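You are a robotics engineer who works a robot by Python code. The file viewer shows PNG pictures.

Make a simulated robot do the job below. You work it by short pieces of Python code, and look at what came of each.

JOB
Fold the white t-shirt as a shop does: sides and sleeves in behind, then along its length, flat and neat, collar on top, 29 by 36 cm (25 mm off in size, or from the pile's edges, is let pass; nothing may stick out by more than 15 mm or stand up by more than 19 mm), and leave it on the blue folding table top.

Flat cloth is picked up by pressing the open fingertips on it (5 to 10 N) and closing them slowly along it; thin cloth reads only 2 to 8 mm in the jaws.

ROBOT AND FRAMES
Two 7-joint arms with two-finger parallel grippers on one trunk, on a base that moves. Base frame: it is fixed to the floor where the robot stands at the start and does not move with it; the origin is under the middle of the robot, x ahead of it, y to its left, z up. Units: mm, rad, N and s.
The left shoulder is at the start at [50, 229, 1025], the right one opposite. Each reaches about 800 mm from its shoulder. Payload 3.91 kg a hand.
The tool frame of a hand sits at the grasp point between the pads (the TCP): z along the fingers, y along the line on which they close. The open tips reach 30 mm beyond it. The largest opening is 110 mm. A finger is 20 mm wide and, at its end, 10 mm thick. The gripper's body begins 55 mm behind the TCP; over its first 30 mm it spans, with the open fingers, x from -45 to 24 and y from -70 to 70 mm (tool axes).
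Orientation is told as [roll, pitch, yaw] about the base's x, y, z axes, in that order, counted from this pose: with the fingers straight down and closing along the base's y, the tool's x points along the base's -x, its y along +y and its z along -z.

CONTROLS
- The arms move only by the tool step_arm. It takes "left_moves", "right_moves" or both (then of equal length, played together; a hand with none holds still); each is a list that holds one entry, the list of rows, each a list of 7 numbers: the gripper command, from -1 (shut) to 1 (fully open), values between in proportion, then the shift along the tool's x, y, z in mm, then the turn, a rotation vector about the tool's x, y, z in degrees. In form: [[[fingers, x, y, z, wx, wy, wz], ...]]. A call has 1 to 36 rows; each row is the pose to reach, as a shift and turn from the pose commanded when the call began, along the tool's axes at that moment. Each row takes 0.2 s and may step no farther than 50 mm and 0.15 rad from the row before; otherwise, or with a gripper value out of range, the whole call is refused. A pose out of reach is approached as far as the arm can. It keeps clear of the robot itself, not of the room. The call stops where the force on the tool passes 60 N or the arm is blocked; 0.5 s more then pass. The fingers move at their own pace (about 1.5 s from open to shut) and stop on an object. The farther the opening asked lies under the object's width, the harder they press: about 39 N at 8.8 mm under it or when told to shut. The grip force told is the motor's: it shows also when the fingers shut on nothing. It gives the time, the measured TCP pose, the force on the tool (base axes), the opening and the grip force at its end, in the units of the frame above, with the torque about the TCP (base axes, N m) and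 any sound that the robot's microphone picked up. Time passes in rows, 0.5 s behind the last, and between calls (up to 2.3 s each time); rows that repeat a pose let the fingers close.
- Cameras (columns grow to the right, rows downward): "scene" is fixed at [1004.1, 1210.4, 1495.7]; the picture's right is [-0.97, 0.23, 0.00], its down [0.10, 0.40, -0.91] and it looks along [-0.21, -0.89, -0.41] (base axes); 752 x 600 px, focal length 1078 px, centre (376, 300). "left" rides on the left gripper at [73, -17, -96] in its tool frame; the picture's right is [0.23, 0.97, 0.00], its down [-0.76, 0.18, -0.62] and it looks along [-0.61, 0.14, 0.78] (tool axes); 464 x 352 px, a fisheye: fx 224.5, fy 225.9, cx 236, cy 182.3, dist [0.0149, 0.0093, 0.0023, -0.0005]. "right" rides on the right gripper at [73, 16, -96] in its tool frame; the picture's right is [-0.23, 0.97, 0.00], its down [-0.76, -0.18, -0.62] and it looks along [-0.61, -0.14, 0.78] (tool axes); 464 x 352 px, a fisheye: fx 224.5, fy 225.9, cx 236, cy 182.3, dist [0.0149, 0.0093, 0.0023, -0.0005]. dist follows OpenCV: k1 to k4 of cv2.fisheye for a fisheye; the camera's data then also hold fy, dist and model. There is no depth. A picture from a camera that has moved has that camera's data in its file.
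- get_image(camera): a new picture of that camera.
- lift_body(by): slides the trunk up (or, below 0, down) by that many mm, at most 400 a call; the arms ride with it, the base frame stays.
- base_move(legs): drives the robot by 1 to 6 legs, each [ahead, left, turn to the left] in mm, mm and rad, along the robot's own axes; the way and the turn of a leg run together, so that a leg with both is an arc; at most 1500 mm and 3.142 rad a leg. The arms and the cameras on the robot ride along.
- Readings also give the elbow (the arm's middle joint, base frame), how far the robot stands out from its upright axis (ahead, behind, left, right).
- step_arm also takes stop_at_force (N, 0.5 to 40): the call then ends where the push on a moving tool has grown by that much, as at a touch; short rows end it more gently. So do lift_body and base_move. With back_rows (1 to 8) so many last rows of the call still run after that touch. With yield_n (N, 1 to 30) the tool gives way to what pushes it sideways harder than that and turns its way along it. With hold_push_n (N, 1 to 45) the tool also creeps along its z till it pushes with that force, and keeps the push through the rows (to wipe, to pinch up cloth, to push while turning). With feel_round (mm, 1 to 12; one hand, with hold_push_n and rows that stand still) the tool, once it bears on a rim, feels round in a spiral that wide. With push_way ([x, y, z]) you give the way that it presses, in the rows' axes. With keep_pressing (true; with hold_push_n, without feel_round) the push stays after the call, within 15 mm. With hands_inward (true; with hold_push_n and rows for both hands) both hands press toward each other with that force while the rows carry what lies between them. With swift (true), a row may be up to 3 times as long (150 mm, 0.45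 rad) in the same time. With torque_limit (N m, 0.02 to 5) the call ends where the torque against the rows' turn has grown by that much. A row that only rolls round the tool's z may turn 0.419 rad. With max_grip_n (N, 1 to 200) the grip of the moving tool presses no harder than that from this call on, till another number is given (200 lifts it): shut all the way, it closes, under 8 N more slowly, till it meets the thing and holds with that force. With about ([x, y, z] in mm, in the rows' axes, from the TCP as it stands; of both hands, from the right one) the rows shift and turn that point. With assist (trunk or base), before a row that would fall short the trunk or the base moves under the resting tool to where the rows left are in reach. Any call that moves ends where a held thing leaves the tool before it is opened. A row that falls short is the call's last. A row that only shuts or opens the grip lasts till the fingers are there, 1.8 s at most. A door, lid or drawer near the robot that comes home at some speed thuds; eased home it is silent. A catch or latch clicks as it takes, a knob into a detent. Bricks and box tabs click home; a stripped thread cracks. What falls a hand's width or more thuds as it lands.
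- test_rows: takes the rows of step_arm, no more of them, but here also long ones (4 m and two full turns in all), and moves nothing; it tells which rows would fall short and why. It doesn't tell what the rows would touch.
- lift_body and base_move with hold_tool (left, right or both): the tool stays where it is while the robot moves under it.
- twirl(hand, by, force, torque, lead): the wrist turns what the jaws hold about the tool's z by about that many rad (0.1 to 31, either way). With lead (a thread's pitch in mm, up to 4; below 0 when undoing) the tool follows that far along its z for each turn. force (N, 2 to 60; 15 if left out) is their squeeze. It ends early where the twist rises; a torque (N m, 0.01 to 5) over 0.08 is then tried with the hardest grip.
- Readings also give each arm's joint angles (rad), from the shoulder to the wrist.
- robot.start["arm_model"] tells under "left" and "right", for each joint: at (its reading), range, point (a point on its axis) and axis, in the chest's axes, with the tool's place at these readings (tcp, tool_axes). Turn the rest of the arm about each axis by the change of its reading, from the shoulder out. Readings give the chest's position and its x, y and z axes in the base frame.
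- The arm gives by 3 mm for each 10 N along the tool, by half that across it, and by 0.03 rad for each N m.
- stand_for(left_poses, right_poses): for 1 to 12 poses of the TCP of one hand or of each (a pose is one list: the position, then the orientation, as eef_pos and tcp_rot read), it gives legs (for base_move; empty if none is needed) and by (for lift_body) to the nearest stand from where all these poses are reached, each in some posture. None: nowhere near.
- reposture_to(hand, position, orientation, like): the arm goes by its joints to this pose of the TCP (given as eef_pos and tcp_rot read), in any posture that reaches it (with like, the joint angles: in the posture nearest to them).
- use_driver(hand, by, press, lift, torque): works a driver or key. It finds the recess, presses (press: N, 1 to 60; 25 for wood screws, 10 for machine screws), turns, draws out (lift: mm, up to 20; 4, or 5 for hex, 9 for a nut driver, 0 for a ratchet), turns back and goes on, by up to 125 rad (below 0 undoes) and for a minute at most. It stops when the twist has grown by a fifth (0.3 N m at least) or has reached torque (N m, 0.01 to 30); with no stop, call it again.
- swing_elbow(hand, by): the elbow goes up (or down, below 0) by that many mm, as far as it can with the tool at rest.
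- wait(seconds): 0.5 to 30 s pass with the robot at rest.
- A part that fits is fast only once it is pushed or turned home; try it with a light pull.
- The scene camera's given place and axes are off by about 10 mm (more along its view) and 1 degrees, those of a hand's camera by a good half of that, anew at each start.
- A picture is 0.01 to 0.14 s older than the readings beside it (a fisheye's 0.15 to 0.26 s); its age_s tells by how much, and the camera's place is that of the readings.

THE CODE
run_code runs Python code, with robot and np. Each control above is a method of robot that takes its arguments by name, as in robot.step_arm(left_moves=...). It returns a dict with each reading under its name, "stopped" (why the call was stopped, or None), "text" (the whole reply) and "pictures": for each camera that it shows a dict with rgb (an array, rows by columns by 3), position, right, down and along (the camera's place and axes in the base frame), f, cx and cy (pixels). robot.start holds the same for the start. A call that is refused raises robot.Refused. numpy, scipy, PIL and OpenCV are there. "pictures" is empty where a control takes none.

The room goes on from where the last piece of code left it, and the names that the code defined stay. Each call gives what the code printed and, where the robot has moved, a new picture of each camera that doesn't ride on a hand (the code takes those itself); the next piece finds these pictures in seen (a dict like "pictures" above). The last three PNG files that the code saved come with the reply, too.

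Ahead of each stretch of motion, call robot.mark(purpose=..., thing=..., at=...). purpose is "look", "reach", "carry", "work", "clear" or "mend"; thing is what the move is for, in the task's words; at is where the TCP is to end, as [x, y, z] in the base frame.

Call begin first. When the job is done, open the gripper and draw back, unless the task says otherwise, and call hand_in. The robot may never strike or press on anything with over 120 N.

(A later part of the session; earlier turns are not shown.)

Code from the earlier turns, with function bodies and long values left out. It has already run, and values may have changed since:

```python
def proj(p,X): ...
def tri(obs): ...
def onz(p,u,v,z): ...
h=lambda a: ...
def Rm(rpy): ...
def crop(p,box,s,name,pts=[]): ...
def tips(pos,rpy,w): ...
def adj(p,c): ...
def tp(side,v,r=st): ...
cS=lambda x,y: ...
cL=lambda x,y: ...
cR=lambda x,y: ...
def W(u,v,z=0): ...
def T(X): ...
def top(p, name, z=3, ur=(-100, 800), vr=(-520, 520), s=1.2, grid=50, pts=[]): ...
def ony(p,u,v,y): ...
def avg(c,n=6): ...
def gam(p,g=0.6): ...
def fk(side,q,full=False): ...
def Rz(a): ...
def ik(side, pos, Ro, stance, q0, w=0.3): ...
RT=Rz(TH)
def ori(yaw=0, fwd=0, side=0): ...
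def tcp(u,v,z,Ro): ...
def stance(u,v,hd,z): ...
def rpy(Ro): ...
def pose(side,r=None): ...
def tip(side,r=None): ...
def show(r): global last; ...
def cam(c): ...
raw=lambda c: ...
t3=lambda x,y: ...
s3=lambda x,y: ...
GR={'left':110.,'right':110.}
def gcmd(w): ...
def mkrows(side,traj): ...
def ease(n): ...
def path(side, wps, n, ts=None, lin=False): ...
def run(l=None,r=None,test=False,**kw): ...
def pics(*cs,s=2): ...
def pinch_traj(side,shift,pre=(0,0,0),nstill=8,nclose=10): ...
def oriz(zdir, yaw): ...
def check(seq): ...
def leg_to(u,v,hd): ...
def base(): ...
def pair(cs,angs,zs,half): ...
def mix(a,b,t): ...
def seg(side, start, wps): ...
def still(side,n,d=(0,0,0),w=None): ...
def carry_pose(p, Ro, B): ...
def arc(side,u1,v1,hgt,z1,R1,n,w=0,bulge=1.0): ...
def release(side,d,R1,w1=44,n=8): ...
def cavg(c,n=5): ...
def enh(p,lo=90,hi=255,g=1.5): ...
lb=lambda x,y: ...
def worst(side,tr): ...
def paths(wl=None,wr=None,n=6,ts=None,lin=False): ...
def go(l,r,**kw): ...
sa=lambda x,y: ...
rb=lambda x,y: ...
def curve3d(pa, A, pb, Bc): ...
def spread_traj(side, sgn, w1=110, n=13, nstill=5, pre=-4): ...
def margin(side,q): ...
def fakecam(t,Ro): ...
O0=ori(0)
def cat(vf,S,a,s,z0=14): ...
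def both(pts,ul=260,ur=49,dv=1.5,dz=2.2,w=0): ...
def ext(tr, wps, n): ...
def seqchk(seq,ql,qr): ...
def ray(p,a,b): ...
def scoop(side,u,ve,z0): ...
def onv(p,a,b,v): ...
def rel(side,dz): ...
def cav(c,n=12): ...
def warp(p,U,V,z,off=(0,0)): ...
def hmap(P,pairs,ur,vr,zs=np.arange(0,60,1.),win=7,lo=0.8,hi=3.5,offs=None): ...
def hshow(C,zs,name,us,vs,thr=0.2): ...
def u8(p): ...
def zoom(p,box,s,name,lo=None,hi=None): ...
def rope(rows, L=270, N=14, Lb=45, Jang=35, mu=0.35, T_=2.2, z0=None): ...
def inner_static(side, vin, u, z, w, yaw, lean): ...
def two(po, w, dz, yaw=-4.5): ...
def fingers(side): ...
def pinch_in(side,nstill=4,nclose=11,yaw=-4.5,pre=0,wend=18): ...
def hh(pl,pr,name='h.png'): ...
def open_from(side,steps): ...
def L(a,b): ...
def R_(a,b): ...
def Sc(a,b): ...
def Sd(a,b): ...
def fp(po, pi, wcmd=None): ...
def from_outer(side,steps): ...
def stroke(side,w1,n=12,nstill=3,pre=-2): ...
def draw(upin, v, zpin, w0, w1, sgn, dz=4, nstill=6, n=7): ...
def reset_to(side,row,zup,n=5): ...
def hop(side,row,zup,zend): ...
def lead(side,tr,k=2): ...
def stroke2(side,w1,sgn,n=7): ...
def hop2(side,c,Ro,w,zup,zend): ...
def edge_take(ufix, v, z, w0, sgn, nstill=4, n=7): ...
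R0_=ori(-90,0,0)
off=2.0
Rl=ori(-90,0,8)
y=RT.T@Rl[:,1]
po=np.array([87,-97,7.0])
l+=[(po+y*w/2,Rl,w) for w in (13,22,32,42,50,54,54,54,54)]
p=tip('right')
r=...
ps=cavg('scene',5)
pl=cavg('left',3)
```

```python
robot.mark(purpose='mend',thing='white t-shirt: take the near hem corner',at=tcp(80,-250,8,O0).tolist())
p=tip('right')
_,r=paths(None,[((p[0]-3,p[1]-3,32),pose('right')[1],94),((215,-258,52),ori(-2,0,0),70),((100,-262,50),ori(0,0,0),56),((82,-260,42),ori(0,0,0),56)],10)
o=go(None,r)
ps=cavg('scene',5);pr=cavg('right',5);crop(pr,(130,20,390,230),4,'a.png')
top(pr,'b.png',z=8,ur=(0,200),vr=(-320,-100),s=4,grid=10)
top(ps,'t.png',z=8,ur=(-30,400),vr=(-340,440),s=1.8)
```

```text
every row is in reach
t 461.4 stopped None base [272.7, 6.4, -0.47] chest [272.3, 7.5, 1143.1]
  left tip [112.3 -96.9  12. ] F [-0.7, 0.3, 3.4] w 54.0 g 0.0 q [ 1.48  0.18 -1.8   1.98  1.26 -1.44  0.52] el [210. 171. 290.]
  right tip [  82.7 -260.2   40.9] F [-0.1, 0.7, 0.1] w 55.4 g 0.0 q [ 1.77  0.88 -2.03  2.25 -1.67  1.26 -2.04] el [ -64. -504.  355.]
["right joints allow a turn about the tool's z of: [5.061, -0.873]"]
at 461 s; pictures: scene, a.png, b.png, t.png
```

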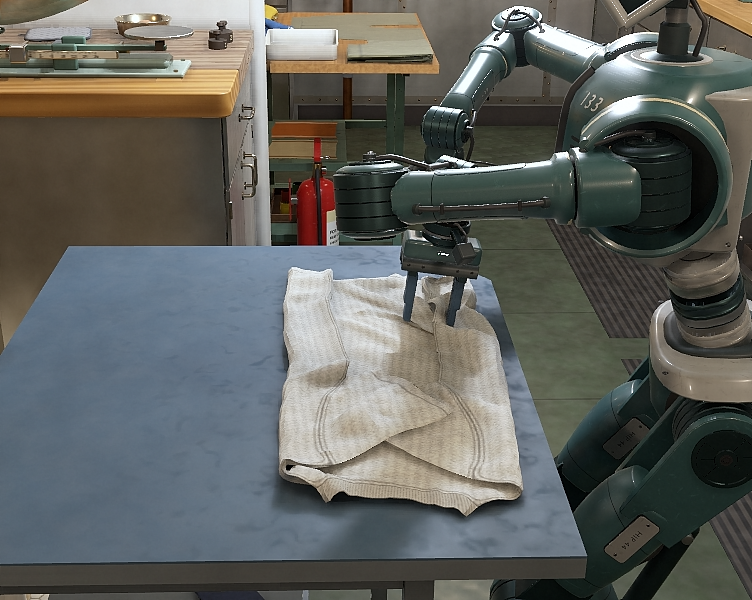

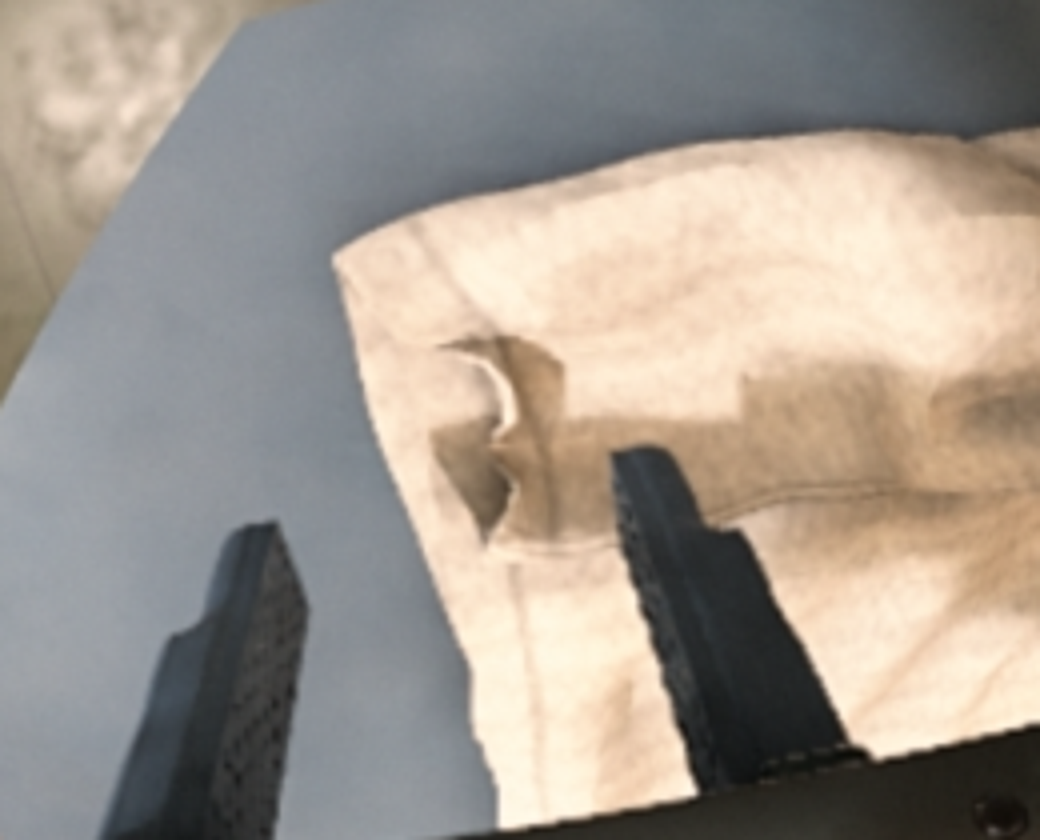

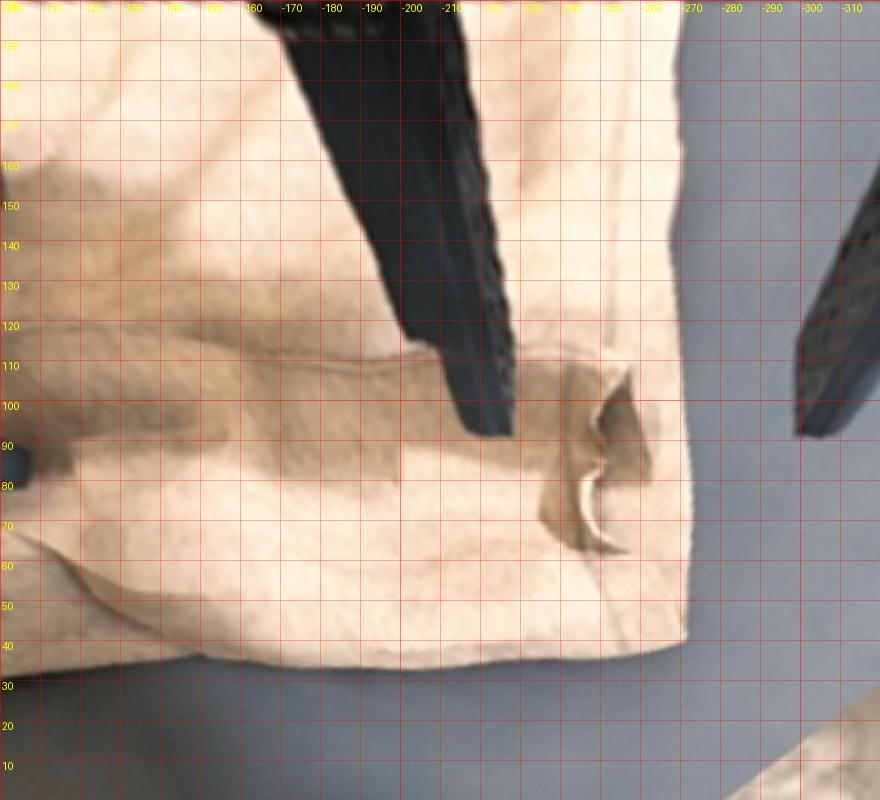

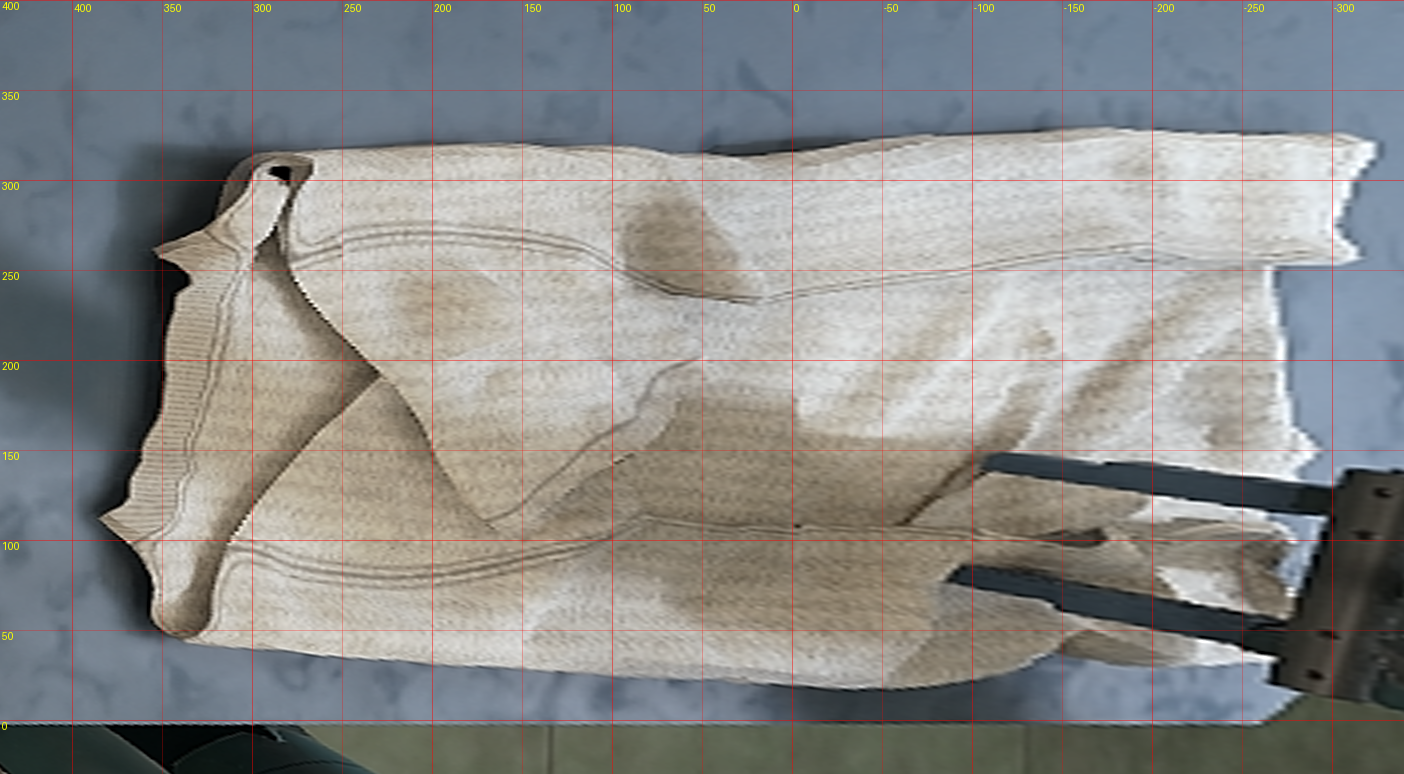

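```python
_,r=paths(None,[((81,-262,22),O0,55),((80,-273,11),O0,55),((79,-285,3.4),O0,55)],5)
r+=[((79,-285-20*t,2.8),O0,55) for t in np.clip(ease(5),0,1)]
o=go(None,r)
ps=cavg('scene',5);pr=cavg('right',5);crop(pr,(170,10,430,220),4,'a.png')
top(ps,'t.png',z=8,ur=(-30,400),vr=(-340,440),s=1.8)
```

```text
every row is in reach
t 463.9 stopped None base [272.6, 6.4, -0.47] chest [272.3, 7.7, 1143.1]
  left tip [112.4 -97.3  12.1] F [-0.7, -0.7, 3.1] w 53.8 g 0.1 q [ 1.48  0.18 -1.8   1.98  1.26 -1.44  0.53] el [210. 171. 290.]
  right tip [  79.5 -303.6    4.3] F [0.1, 3.7, 3.3] w 55.7 g 1.1 q [ 1.7   1.01 -2.09  2.19 -1.76  1.19 -2.19] el [ -98. -521.  336.]
["right joints allow a turn about the tool's z of: [5.236, -0.698]"]
at 464 s; pictures: scene, a.png, t.png
```

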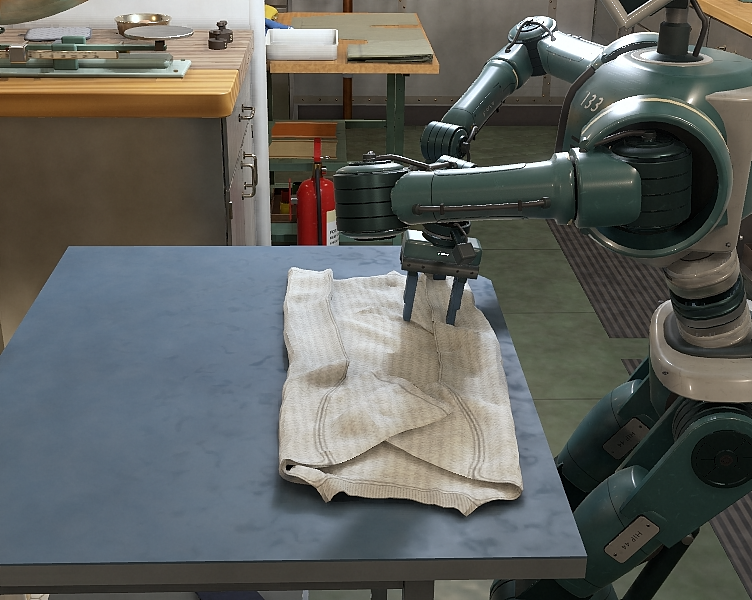

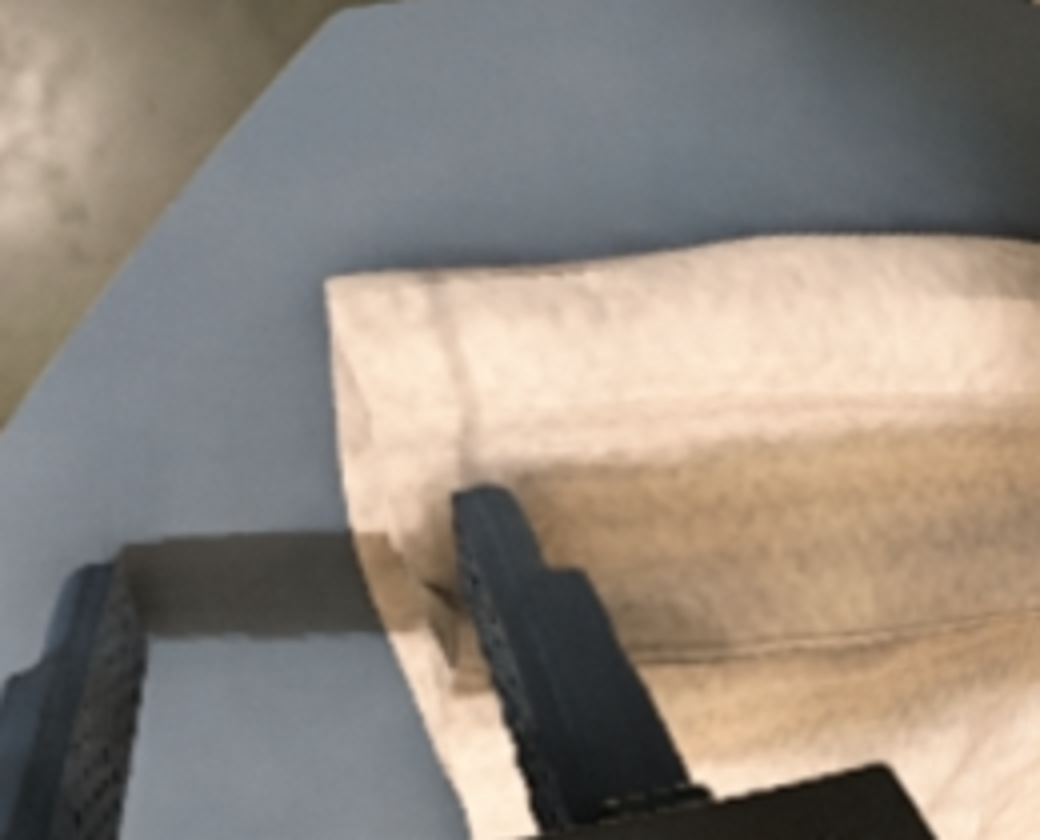

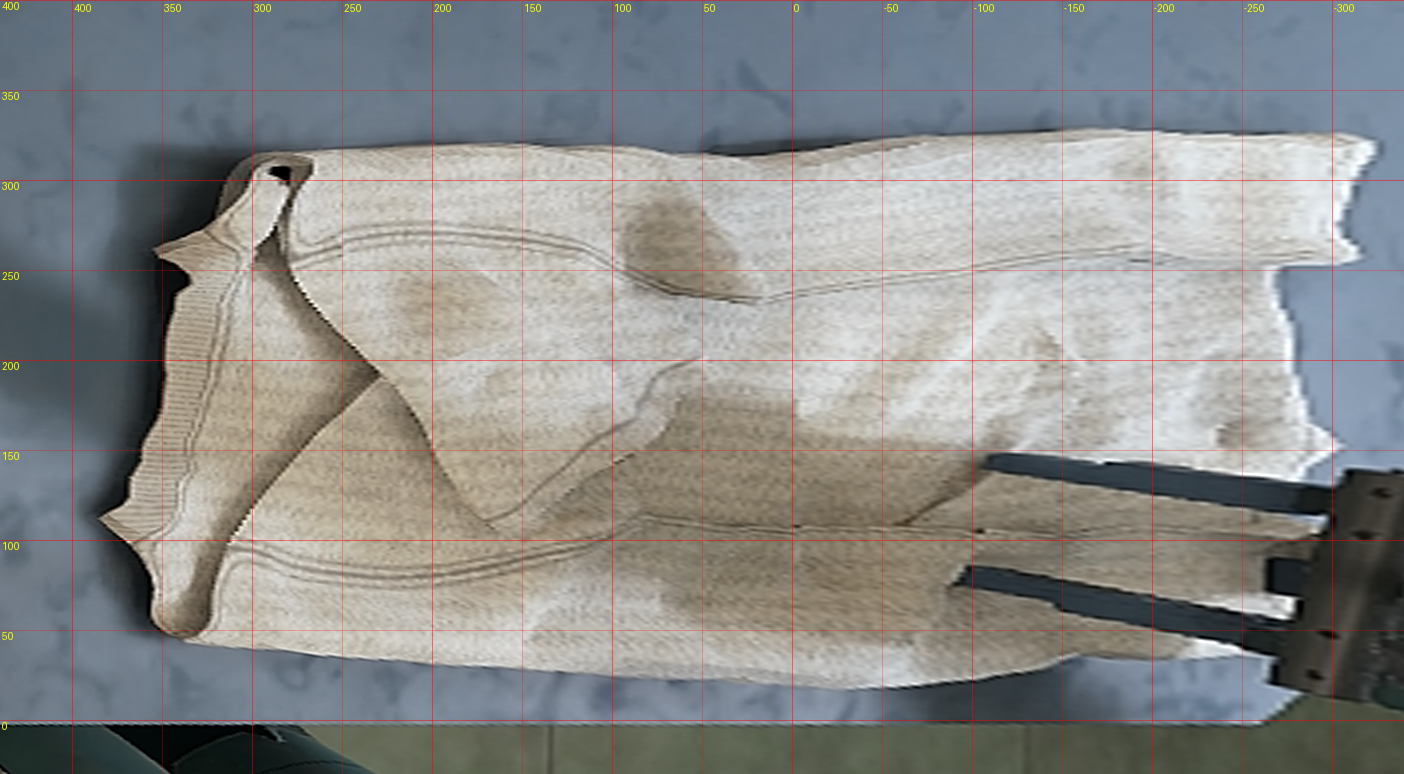

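```python
p=tip('left');q=tip('right')
wl=[((p[0]+4,p[1],p[2]+24),ori(-88,0,6),54),((215,-130,52),ori(-55,0,2),54),((284,-222,42),ori(-8,0,0),54),((291,-252,24),O0,54)]
l,_=paths(wl,None,12);n=len(l)
r=[(q,pose('right')[1],55)]*(n-7)+path('right',[((79.5,-301,18),O0,55),((80,-275,26),O0,54),((80,-257,20),O0,54)],7)
o=run(l,r,test=True)
```

```text
left hand would fall short: row 17 (row 17: joint 2 at its end (1 is at the shoulder); short by 6.0 mm and 0.017 rad; the last pose is in reach with the trunk moved by -50.0 mm; with assist the robot looks for a place from which the rows are in reach)
at 464 s; pictures: scene
```

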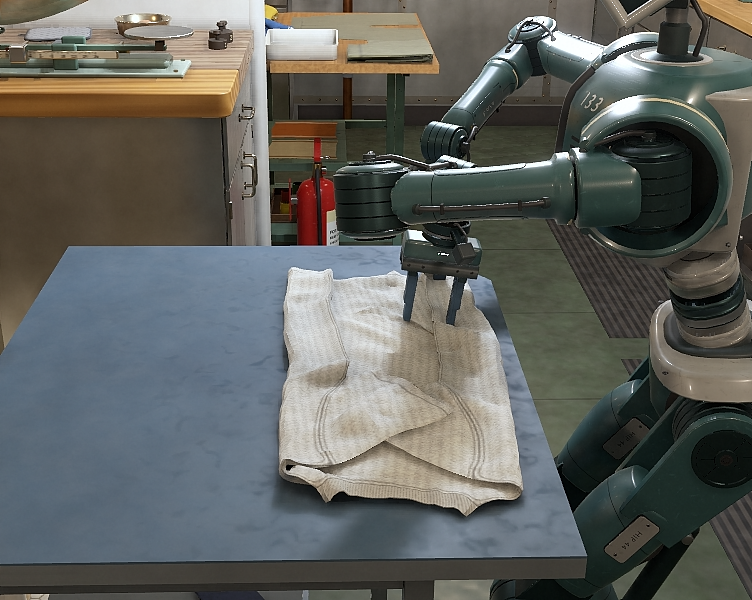

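```python
robot.mark(purpose='mend',thing='white t-shirt: take the hem by both corners',at=tcp(291,-253,8,O0).tolist())
wl=[((p[0]+4,p[1],p[2]+24),ori(-88,0,6),54),((215,-120,52),ori(-55,0,2),54),((284,-180,44),ori(-8,0,0),54),((290,-200,34),O0,54)]
l,_=paths(wl,None,12);n=len(l)
r=[(q,pose('right')[1],55)]*(n-8)+path('right',[((79.5,-300,20),O0,55),((80,-255,33),O0,54),((80,-204,30),O0,54)],8)
print(min(np.linalg.norm(a[0]-b[0]) for a,b in zip(l,r)))
o=go(l,r)
o=robot.base_move(legs=[leg_to(base()[0],base()[1]-53,base()[2])]);show(o)
ps=cavg('scene',5);pl=cavg('left',4);pr=cavg('right',4)
top(pl,'a.png',z=6,ur=(180,360),vr=(-330,-130),s=4,grid=10)
top(pr,'b.png',z=6,ur=(0,180),vr=(-330,-130),s=4,grid=10)
top(ps,'t.png',z=8,ur=(-30,400),vr=(-340,440),s=1.8)
```

```text
209.43608770532995
every row is in reach
t 468.3 stopped None base [272.7, 6.4, -0.47] chest [272.5, 7.5, 1143.3]
  left tip [ 290.7 -199.1   32.7] F [-0.1, 0.6, 0.1] w 54.0 g 0.0 q [ 1.45 -0.14 -1.62  0.87  1.49 -1.48  1.26] el [180.  77. 285.]
  right tip [  80.3 -204.6   27.4] F [-0.3, 0.4, 0.1] w 55.4 g 0.1 q [ 1.71  0.68 -2.01  2.24 -1.71  1.24 -1.83] el [ -12. -469.  350.]
["left joints allow a turn about the tool's z of: [4.189, -1.745]", "right joints allow a turn about the tool's z of: [4.887, -1.047]"]
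t 469.7 stopped None base [262.0, -41.3, -0.467] chest [261.3, -43.7, 1143.3]
  left tip [ 291.  -251.1   33. ] F [0.0, 0.3, 0.0] w 54.0 g 0.1 q [ 1.45 -0.14 -1.62  0.87  1.49 -1.48  1.26] el [180.  25. 285.]
  right tip [  80.4 -257.7   27.7] F [-0.5, 0.9, 0.2] w 55.4 g 0.0 q [ 1.71  0.69 -2.01  2.24 -1.71  1.24 -1.84] el [ -13. -522.  350.]
at 470 s; pictures: scene, a.png, b.png, t.png
```

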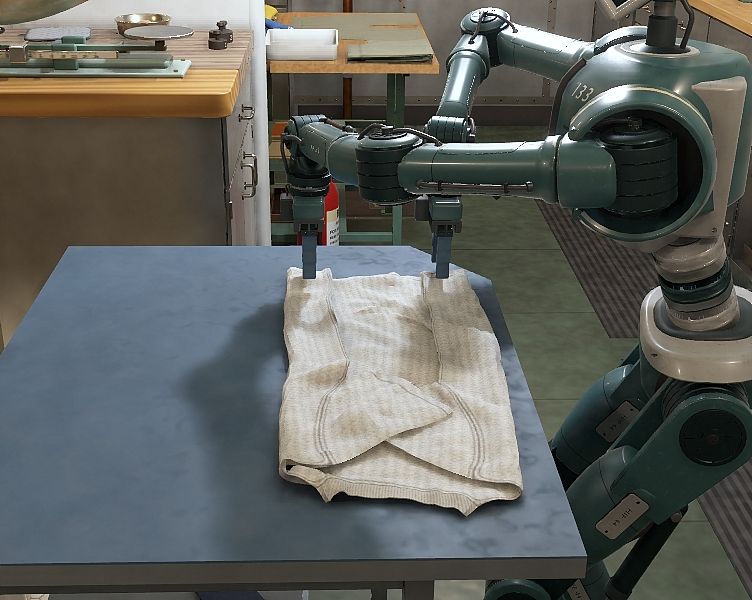

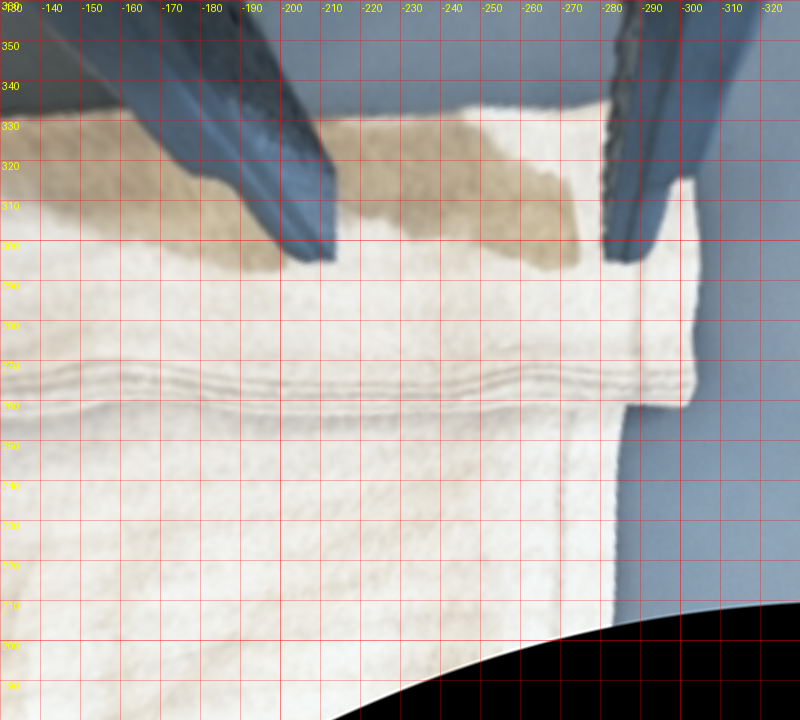

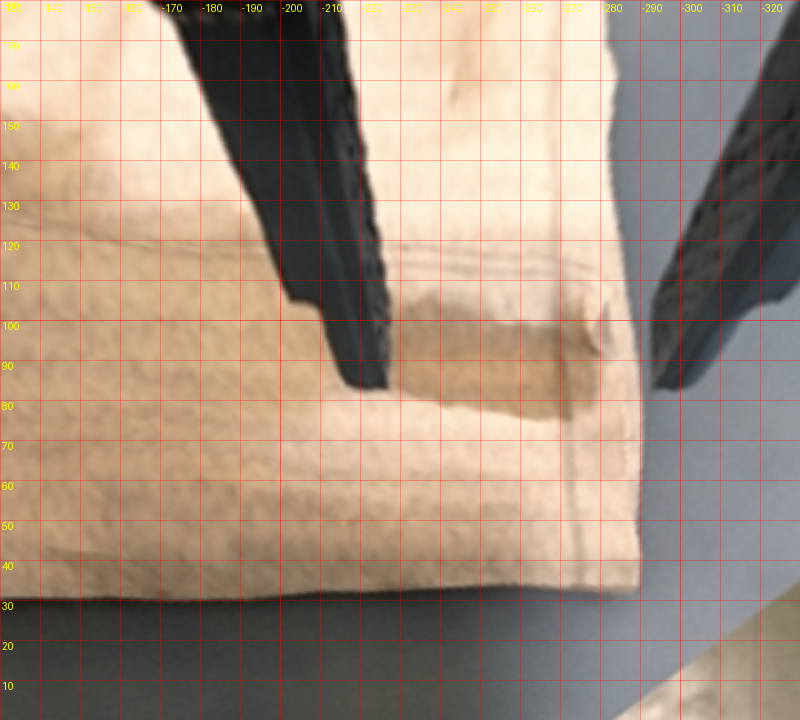

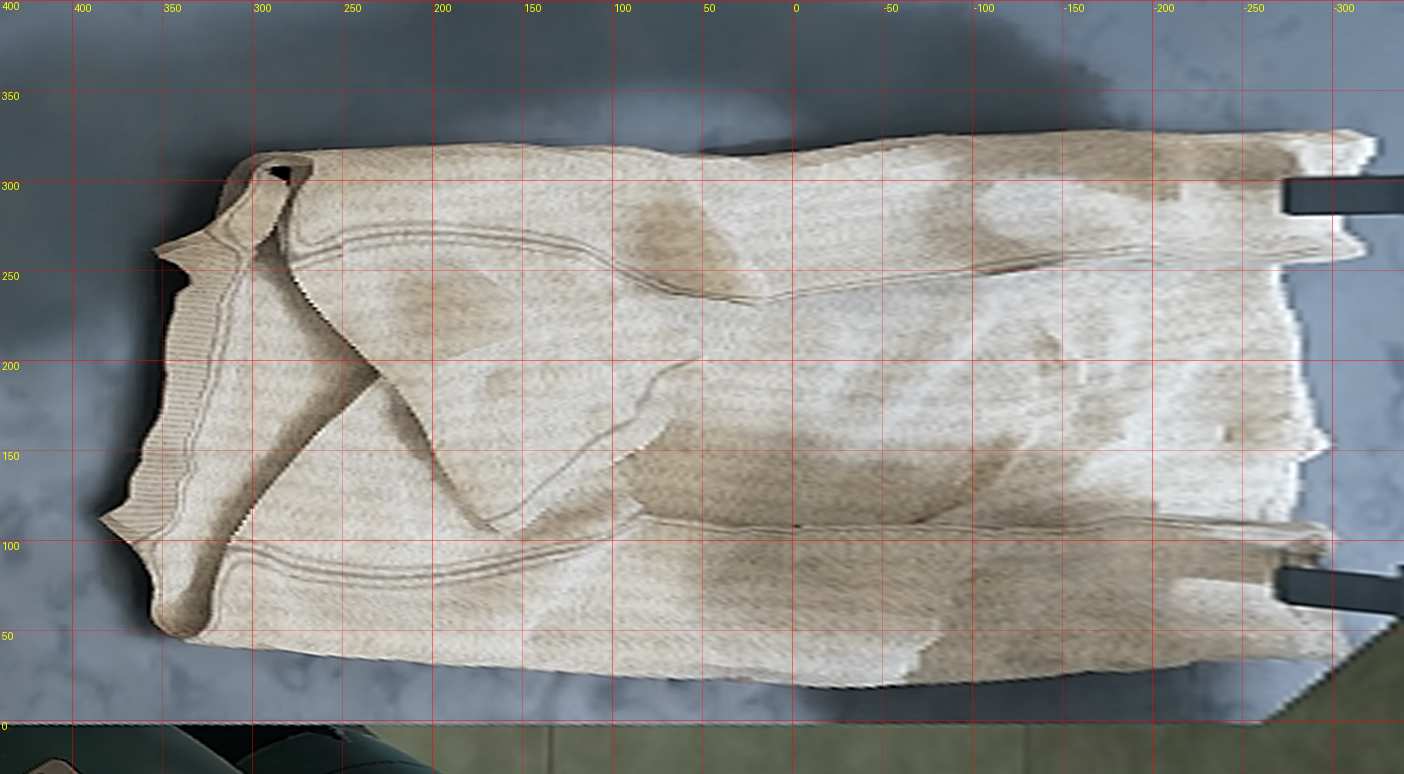

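```python
def wrow(udrag,v,zdrag,w,dz,sgn):
    # drag finger's pad at udrag, its tip centre at zdrag; the pin finger dz lower
    lean=np.degrees(np.arcsin(dz/(w+10)))*sgn;Ro=ori(-90,0,lean);y=RT.T@Ro[:,1]
    c=np.array([udrag,v,zdrag])-sgn*y*w/2;c[2]=zdrag-dz/2
    return (c,Ro,w)
a=wrow(255,-55,17,30,1.5,1);b=wrow(266,-228,14,30,1.5,1)
robot.mark(purpose='mend',thing='white t-shirt: draw the far side flap further in',at=tcp(240,-55,7,a[1]).tolist())
wl=[((288,-232,42),ori(-6,0,0),50),((266,-140,48),ori(-42,0,1),42),((243,-64,34),ori(-83,0,2),32),a]
wr=[((82,-257,33),ori(-4,0,0),52),((112,-255,46),ori(-34,0,1),44),((232,-235,36),ori(-82,0,2),32),b]
l,r=paths(wl,wr,14,ts=[0.1,0.46,0.86,1])
print(len(l),min(np.linalg.norm(x[0]-y_[0]) for x,y_ in zip(l,r)))
o=go(l,r)
pr=cavg('right',3);pl=cavg('left',3)
top(pl,'a.png',z=9,ur=(90,360),vr=(-130,60),s=3,grid=10)
top(pr,'b.png',z=9,ur=(90,360),vr=(-310,-120),s=3,grid=10)
```

```text
20 169.09824407242252
every row is in reach
t 474.7 stopped None base [261.9, -41.5, -0.467] chest [261.2, -43.7, 1144.5]
  left tip [240.3 -55.3  17.2] F [-0.1, 0.4, 0.1] w 30.5 g 0.0 q [ 1.45  0.57 -1.71  1.83  1.39 -1.4  -0.03] el [202. 239. 290.]
  right tip [ 251.1 -228.4   13.8] F [-0.3, 0.9, 0.6] w 29.4 g 0.1 q [ 1.59  0.36 -1.89  1.54 -1.57  1.24 -0.64] el [  55. -445.  325.]
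["left joints allow a turn about the tool's z of: [2.967, -3.316]", "right joints allow a turn about the tool's z of: [3.84, -2.269]"]
at 475 s; pictures: scene, a.png, b.png
```

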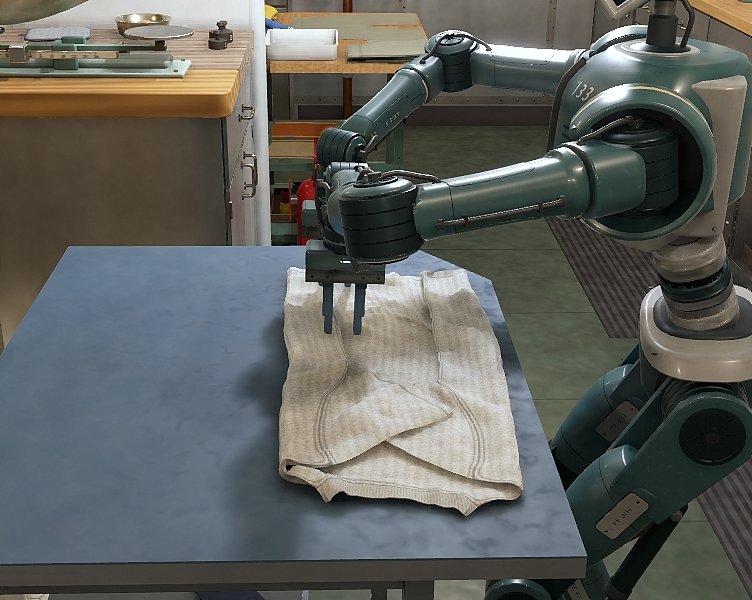

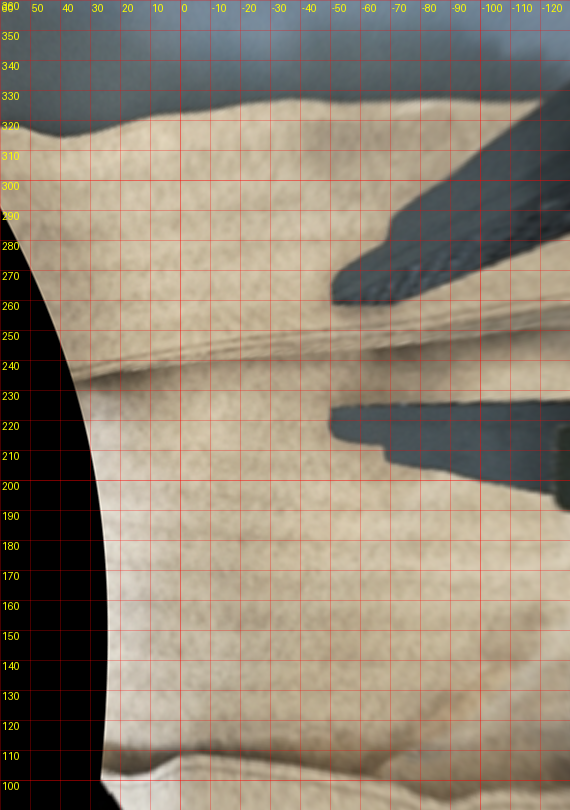

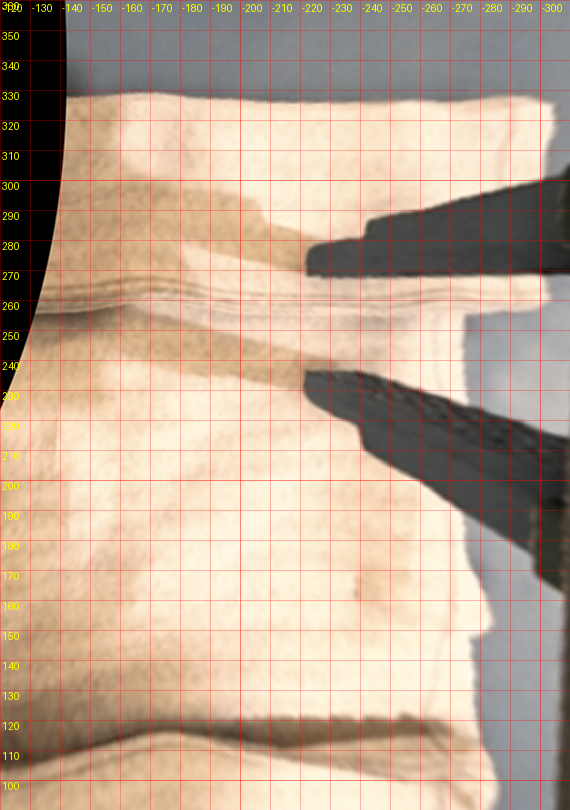

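```python
def wstroke(u0,v,z,dz,sgn,w0=30,w1=14,n=5):
    return [wrow(u0-sgn*(w0-w),v,z,w,dz,sgn) for w in list(np.linspace(w0,w1,n+1)[1:])+[w1]]
def wstart(u0,v,z,dz,sgn,zfrom,w0=30):
    return [wrow(u0,v,zz,w0,dz,sgn) for zz in ((zfrom+z)/2,z+1,z+1,z+1,z+1)]
l=wstart(255,-55,7.5,1.5,1,17)+wstroke(255,-55,8.5,1.5,1);r=wstart(266,-228,4.5,2.3,1,14)+wstroke(266,-228,5.5,2.3,1)
o=run(l,r,hold_push_n=6)
ps=cavg('scene',4);pr=cavg('right',3);pl=cavg('left',3);hh(pl,pr)
top(ps,'t.png',z=8,ur=(-30,400),vr=(-340,440),s=1.8)
```

```text
t 477.2 stopped None base [261.9, -41.5, -0.467] chest [260.7, -43.4, 1144.5]
  left tip [232.7 -54.9   6.1] F [1.3, 1.0, 6.5] w 12.0 g 1.5 q [ 1.43  0.56 -1.73  1.87  1.32 -1.39  0.03] el [201. 238. 284.]
  right tip [ 244.3 -226.8    2.6] F [0.7, 1.0, 6.3] w 14.3 g 0.1 q [ 1.58  0.39 -1.92  1.63 -1.67  1.18 -0.54] el [  51. -453.  322.]
["left joints allow a turn about the tool's z of: [2.967, -3.316]", "right joints allow a turn about the tool's z of: [3.491, -2.443]"]
at 477 s; pictures: scene, h.png, t.png
```

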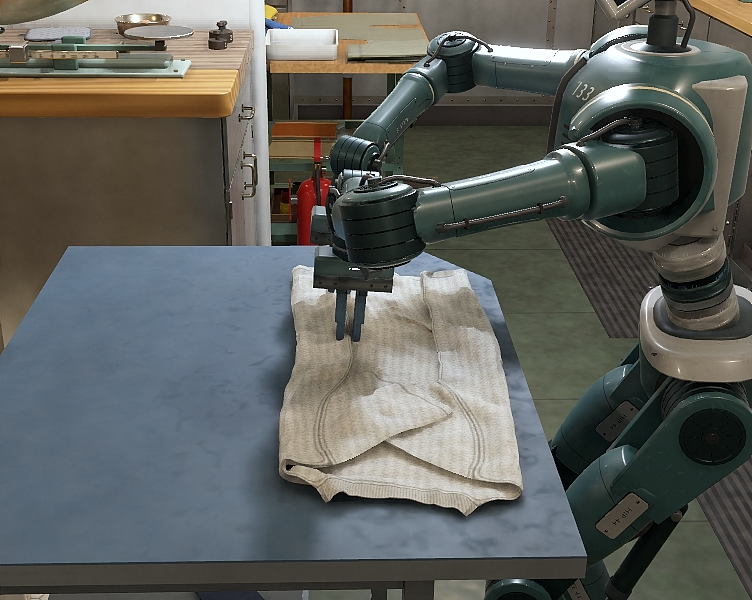

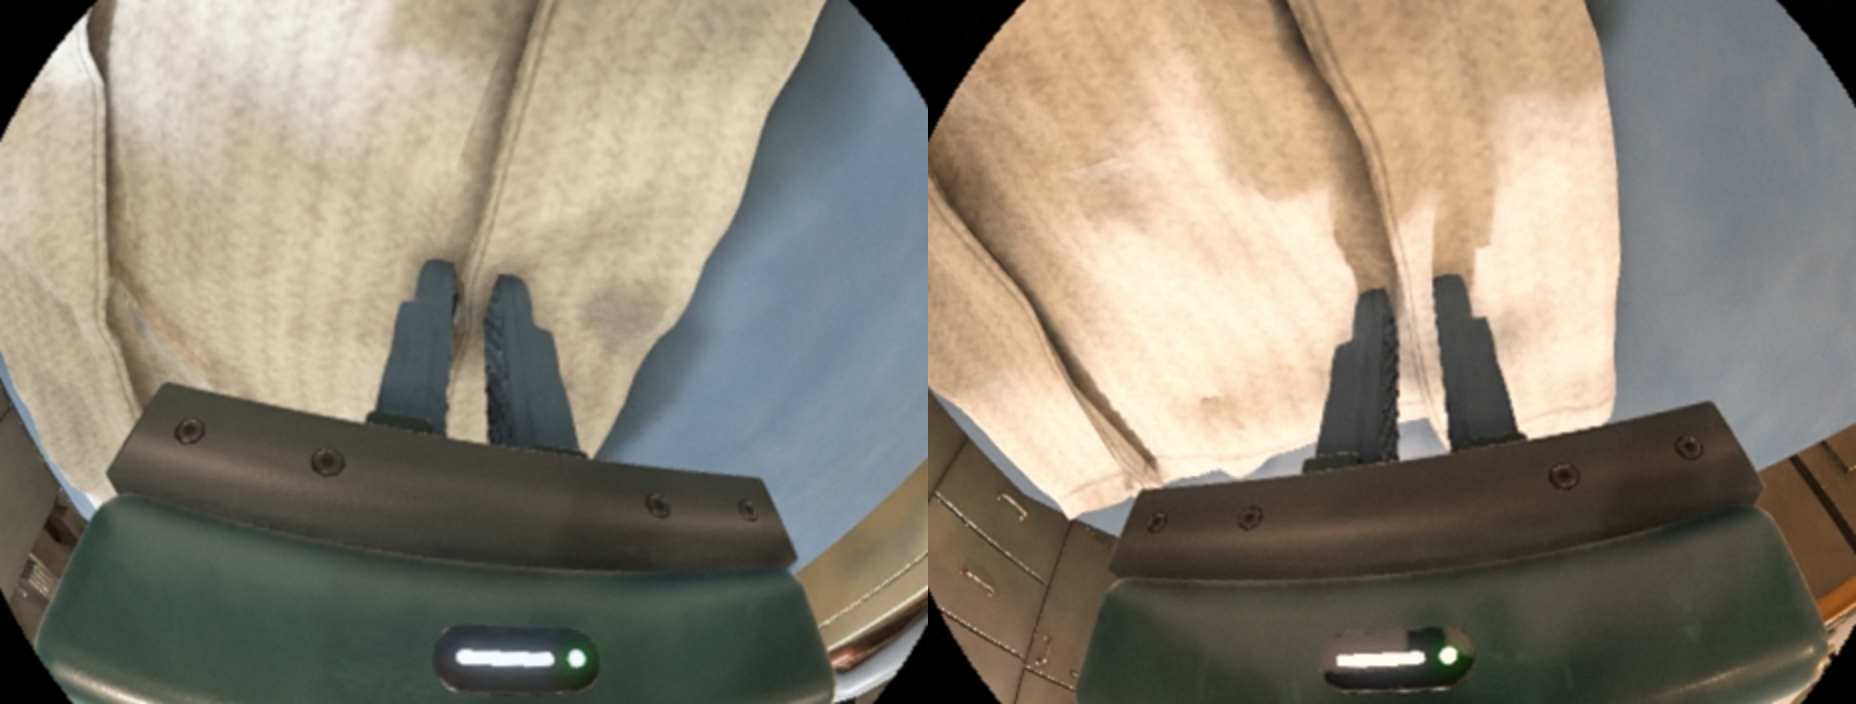

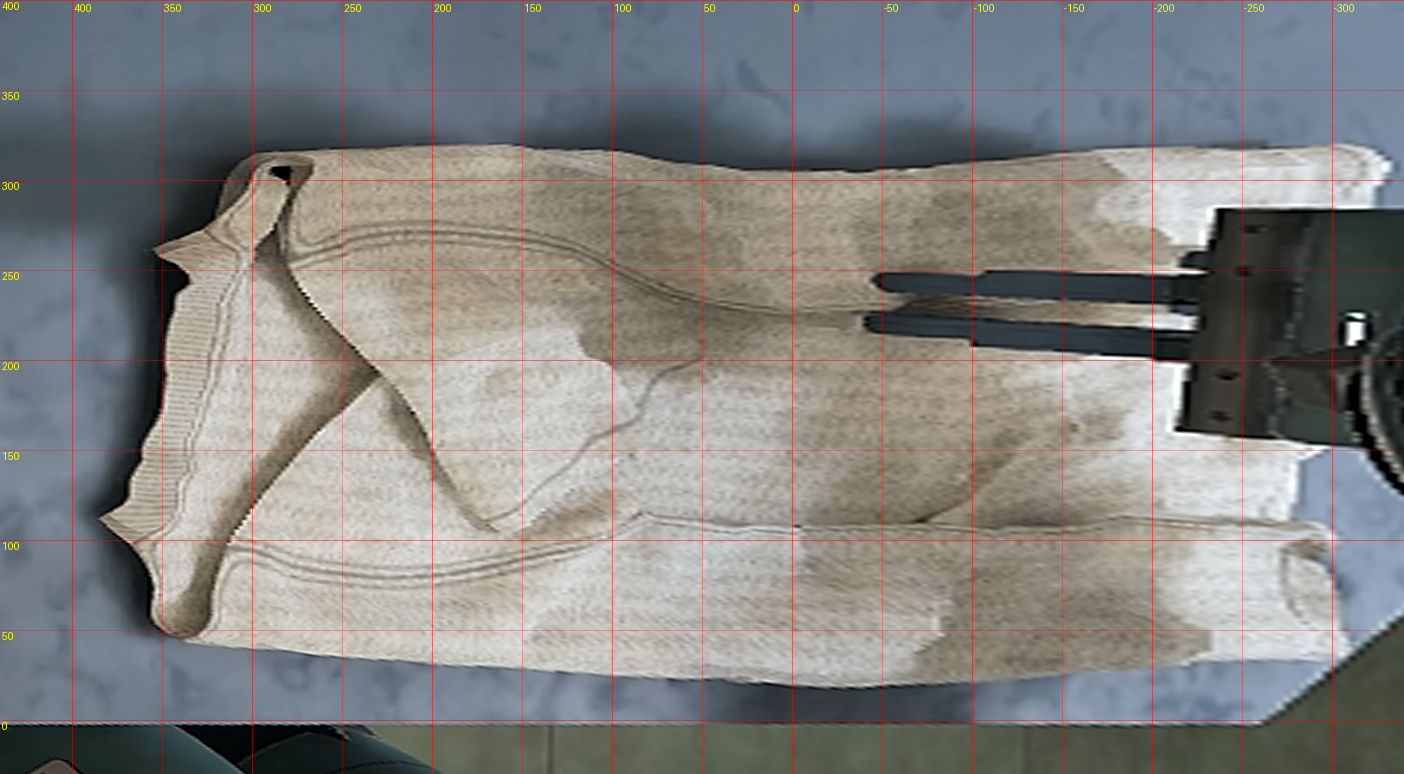

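```python
def drag_now(side,sgn):
    pi,po=fingers(side);d=pi if sgn>0 else po;y=RT.T@pose(side)[1][:,1]
    return d[0],d[1],d[2]+sgn*5*y[2]
def wstep(side,sgn,dz,w0=30):
    u0,v,z=drag_now(side,sgn);w=GR[side]
    return [wrow(u0,v,z-0.3,ww,d,sgn) for ww,d in [(w,-0.5),(w+3,-2.5),(w+8,-3),(w0-3,-3),(w0,-2),(w0,0.5),(w0,dz),(w0,dz)]],u0,v,z
r,ur,vr,zr_=wstep('right',1,2.3);r+=wstroke(ur,vr,zr_,2.3,1)
ul,vl,zl_=drag_now('left',1);print(ul,vl,zl_,ur,vr,zr_)
l=[wrow(ul+(w-12),vl,zl_,w,1.5,1) for w in (15,19,23,27,30)]+[wrow(ul+18,vl,zl_+0.45,30,2.3,1)]*3+wstroke(ul+18,vl,zl_+0.45,2.3,1)
print(len(l),len(r),worst('left',l),worst('right',r))
o=run(l,r)
ps=cavg('scene',4);pr=cavg('right',3);pl=cavg('left',3);hh(pl,pr)
top(ps,'t.png',z=8,ur=(-30,400),vr=(-340,440),s=1.8)
```

```text
238.66587742846022 -54.89638068985351 6.842855891692554 251.40494975563968 -226.80715901785956 3.84778107189798
14 14 0.13808922414491157 0.8268583532876912
t 480.4 stopped None base [261.9, -41.5, -0.467] chest [260.7, -43.5, 1144.5]
  left tip [234.  -54.9   6.2] F [1.0, -0.5, 5.6] w 11.8 g 1.0 q [ 1.43  0.57 -1.73  1.89  1.29 -1.39  0.04] el [201. 239. 284.]
  right tip [ 228.2 -226.9    3. ] F [1.0, 1.0, 6.1] w 12.0 g 1.2 q [ 1.59  0.42 -1.92  1.7  -1.69  1.18 -0.49] el [  46. -460.  323.]
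["left joints allow a turn about the tool's z of: [2.967, -3.316]", "right joints allow a turn about the tool's z of: [3.491, -2.443]"]
at 480 s; pictures: scene, h.png, t.png
```

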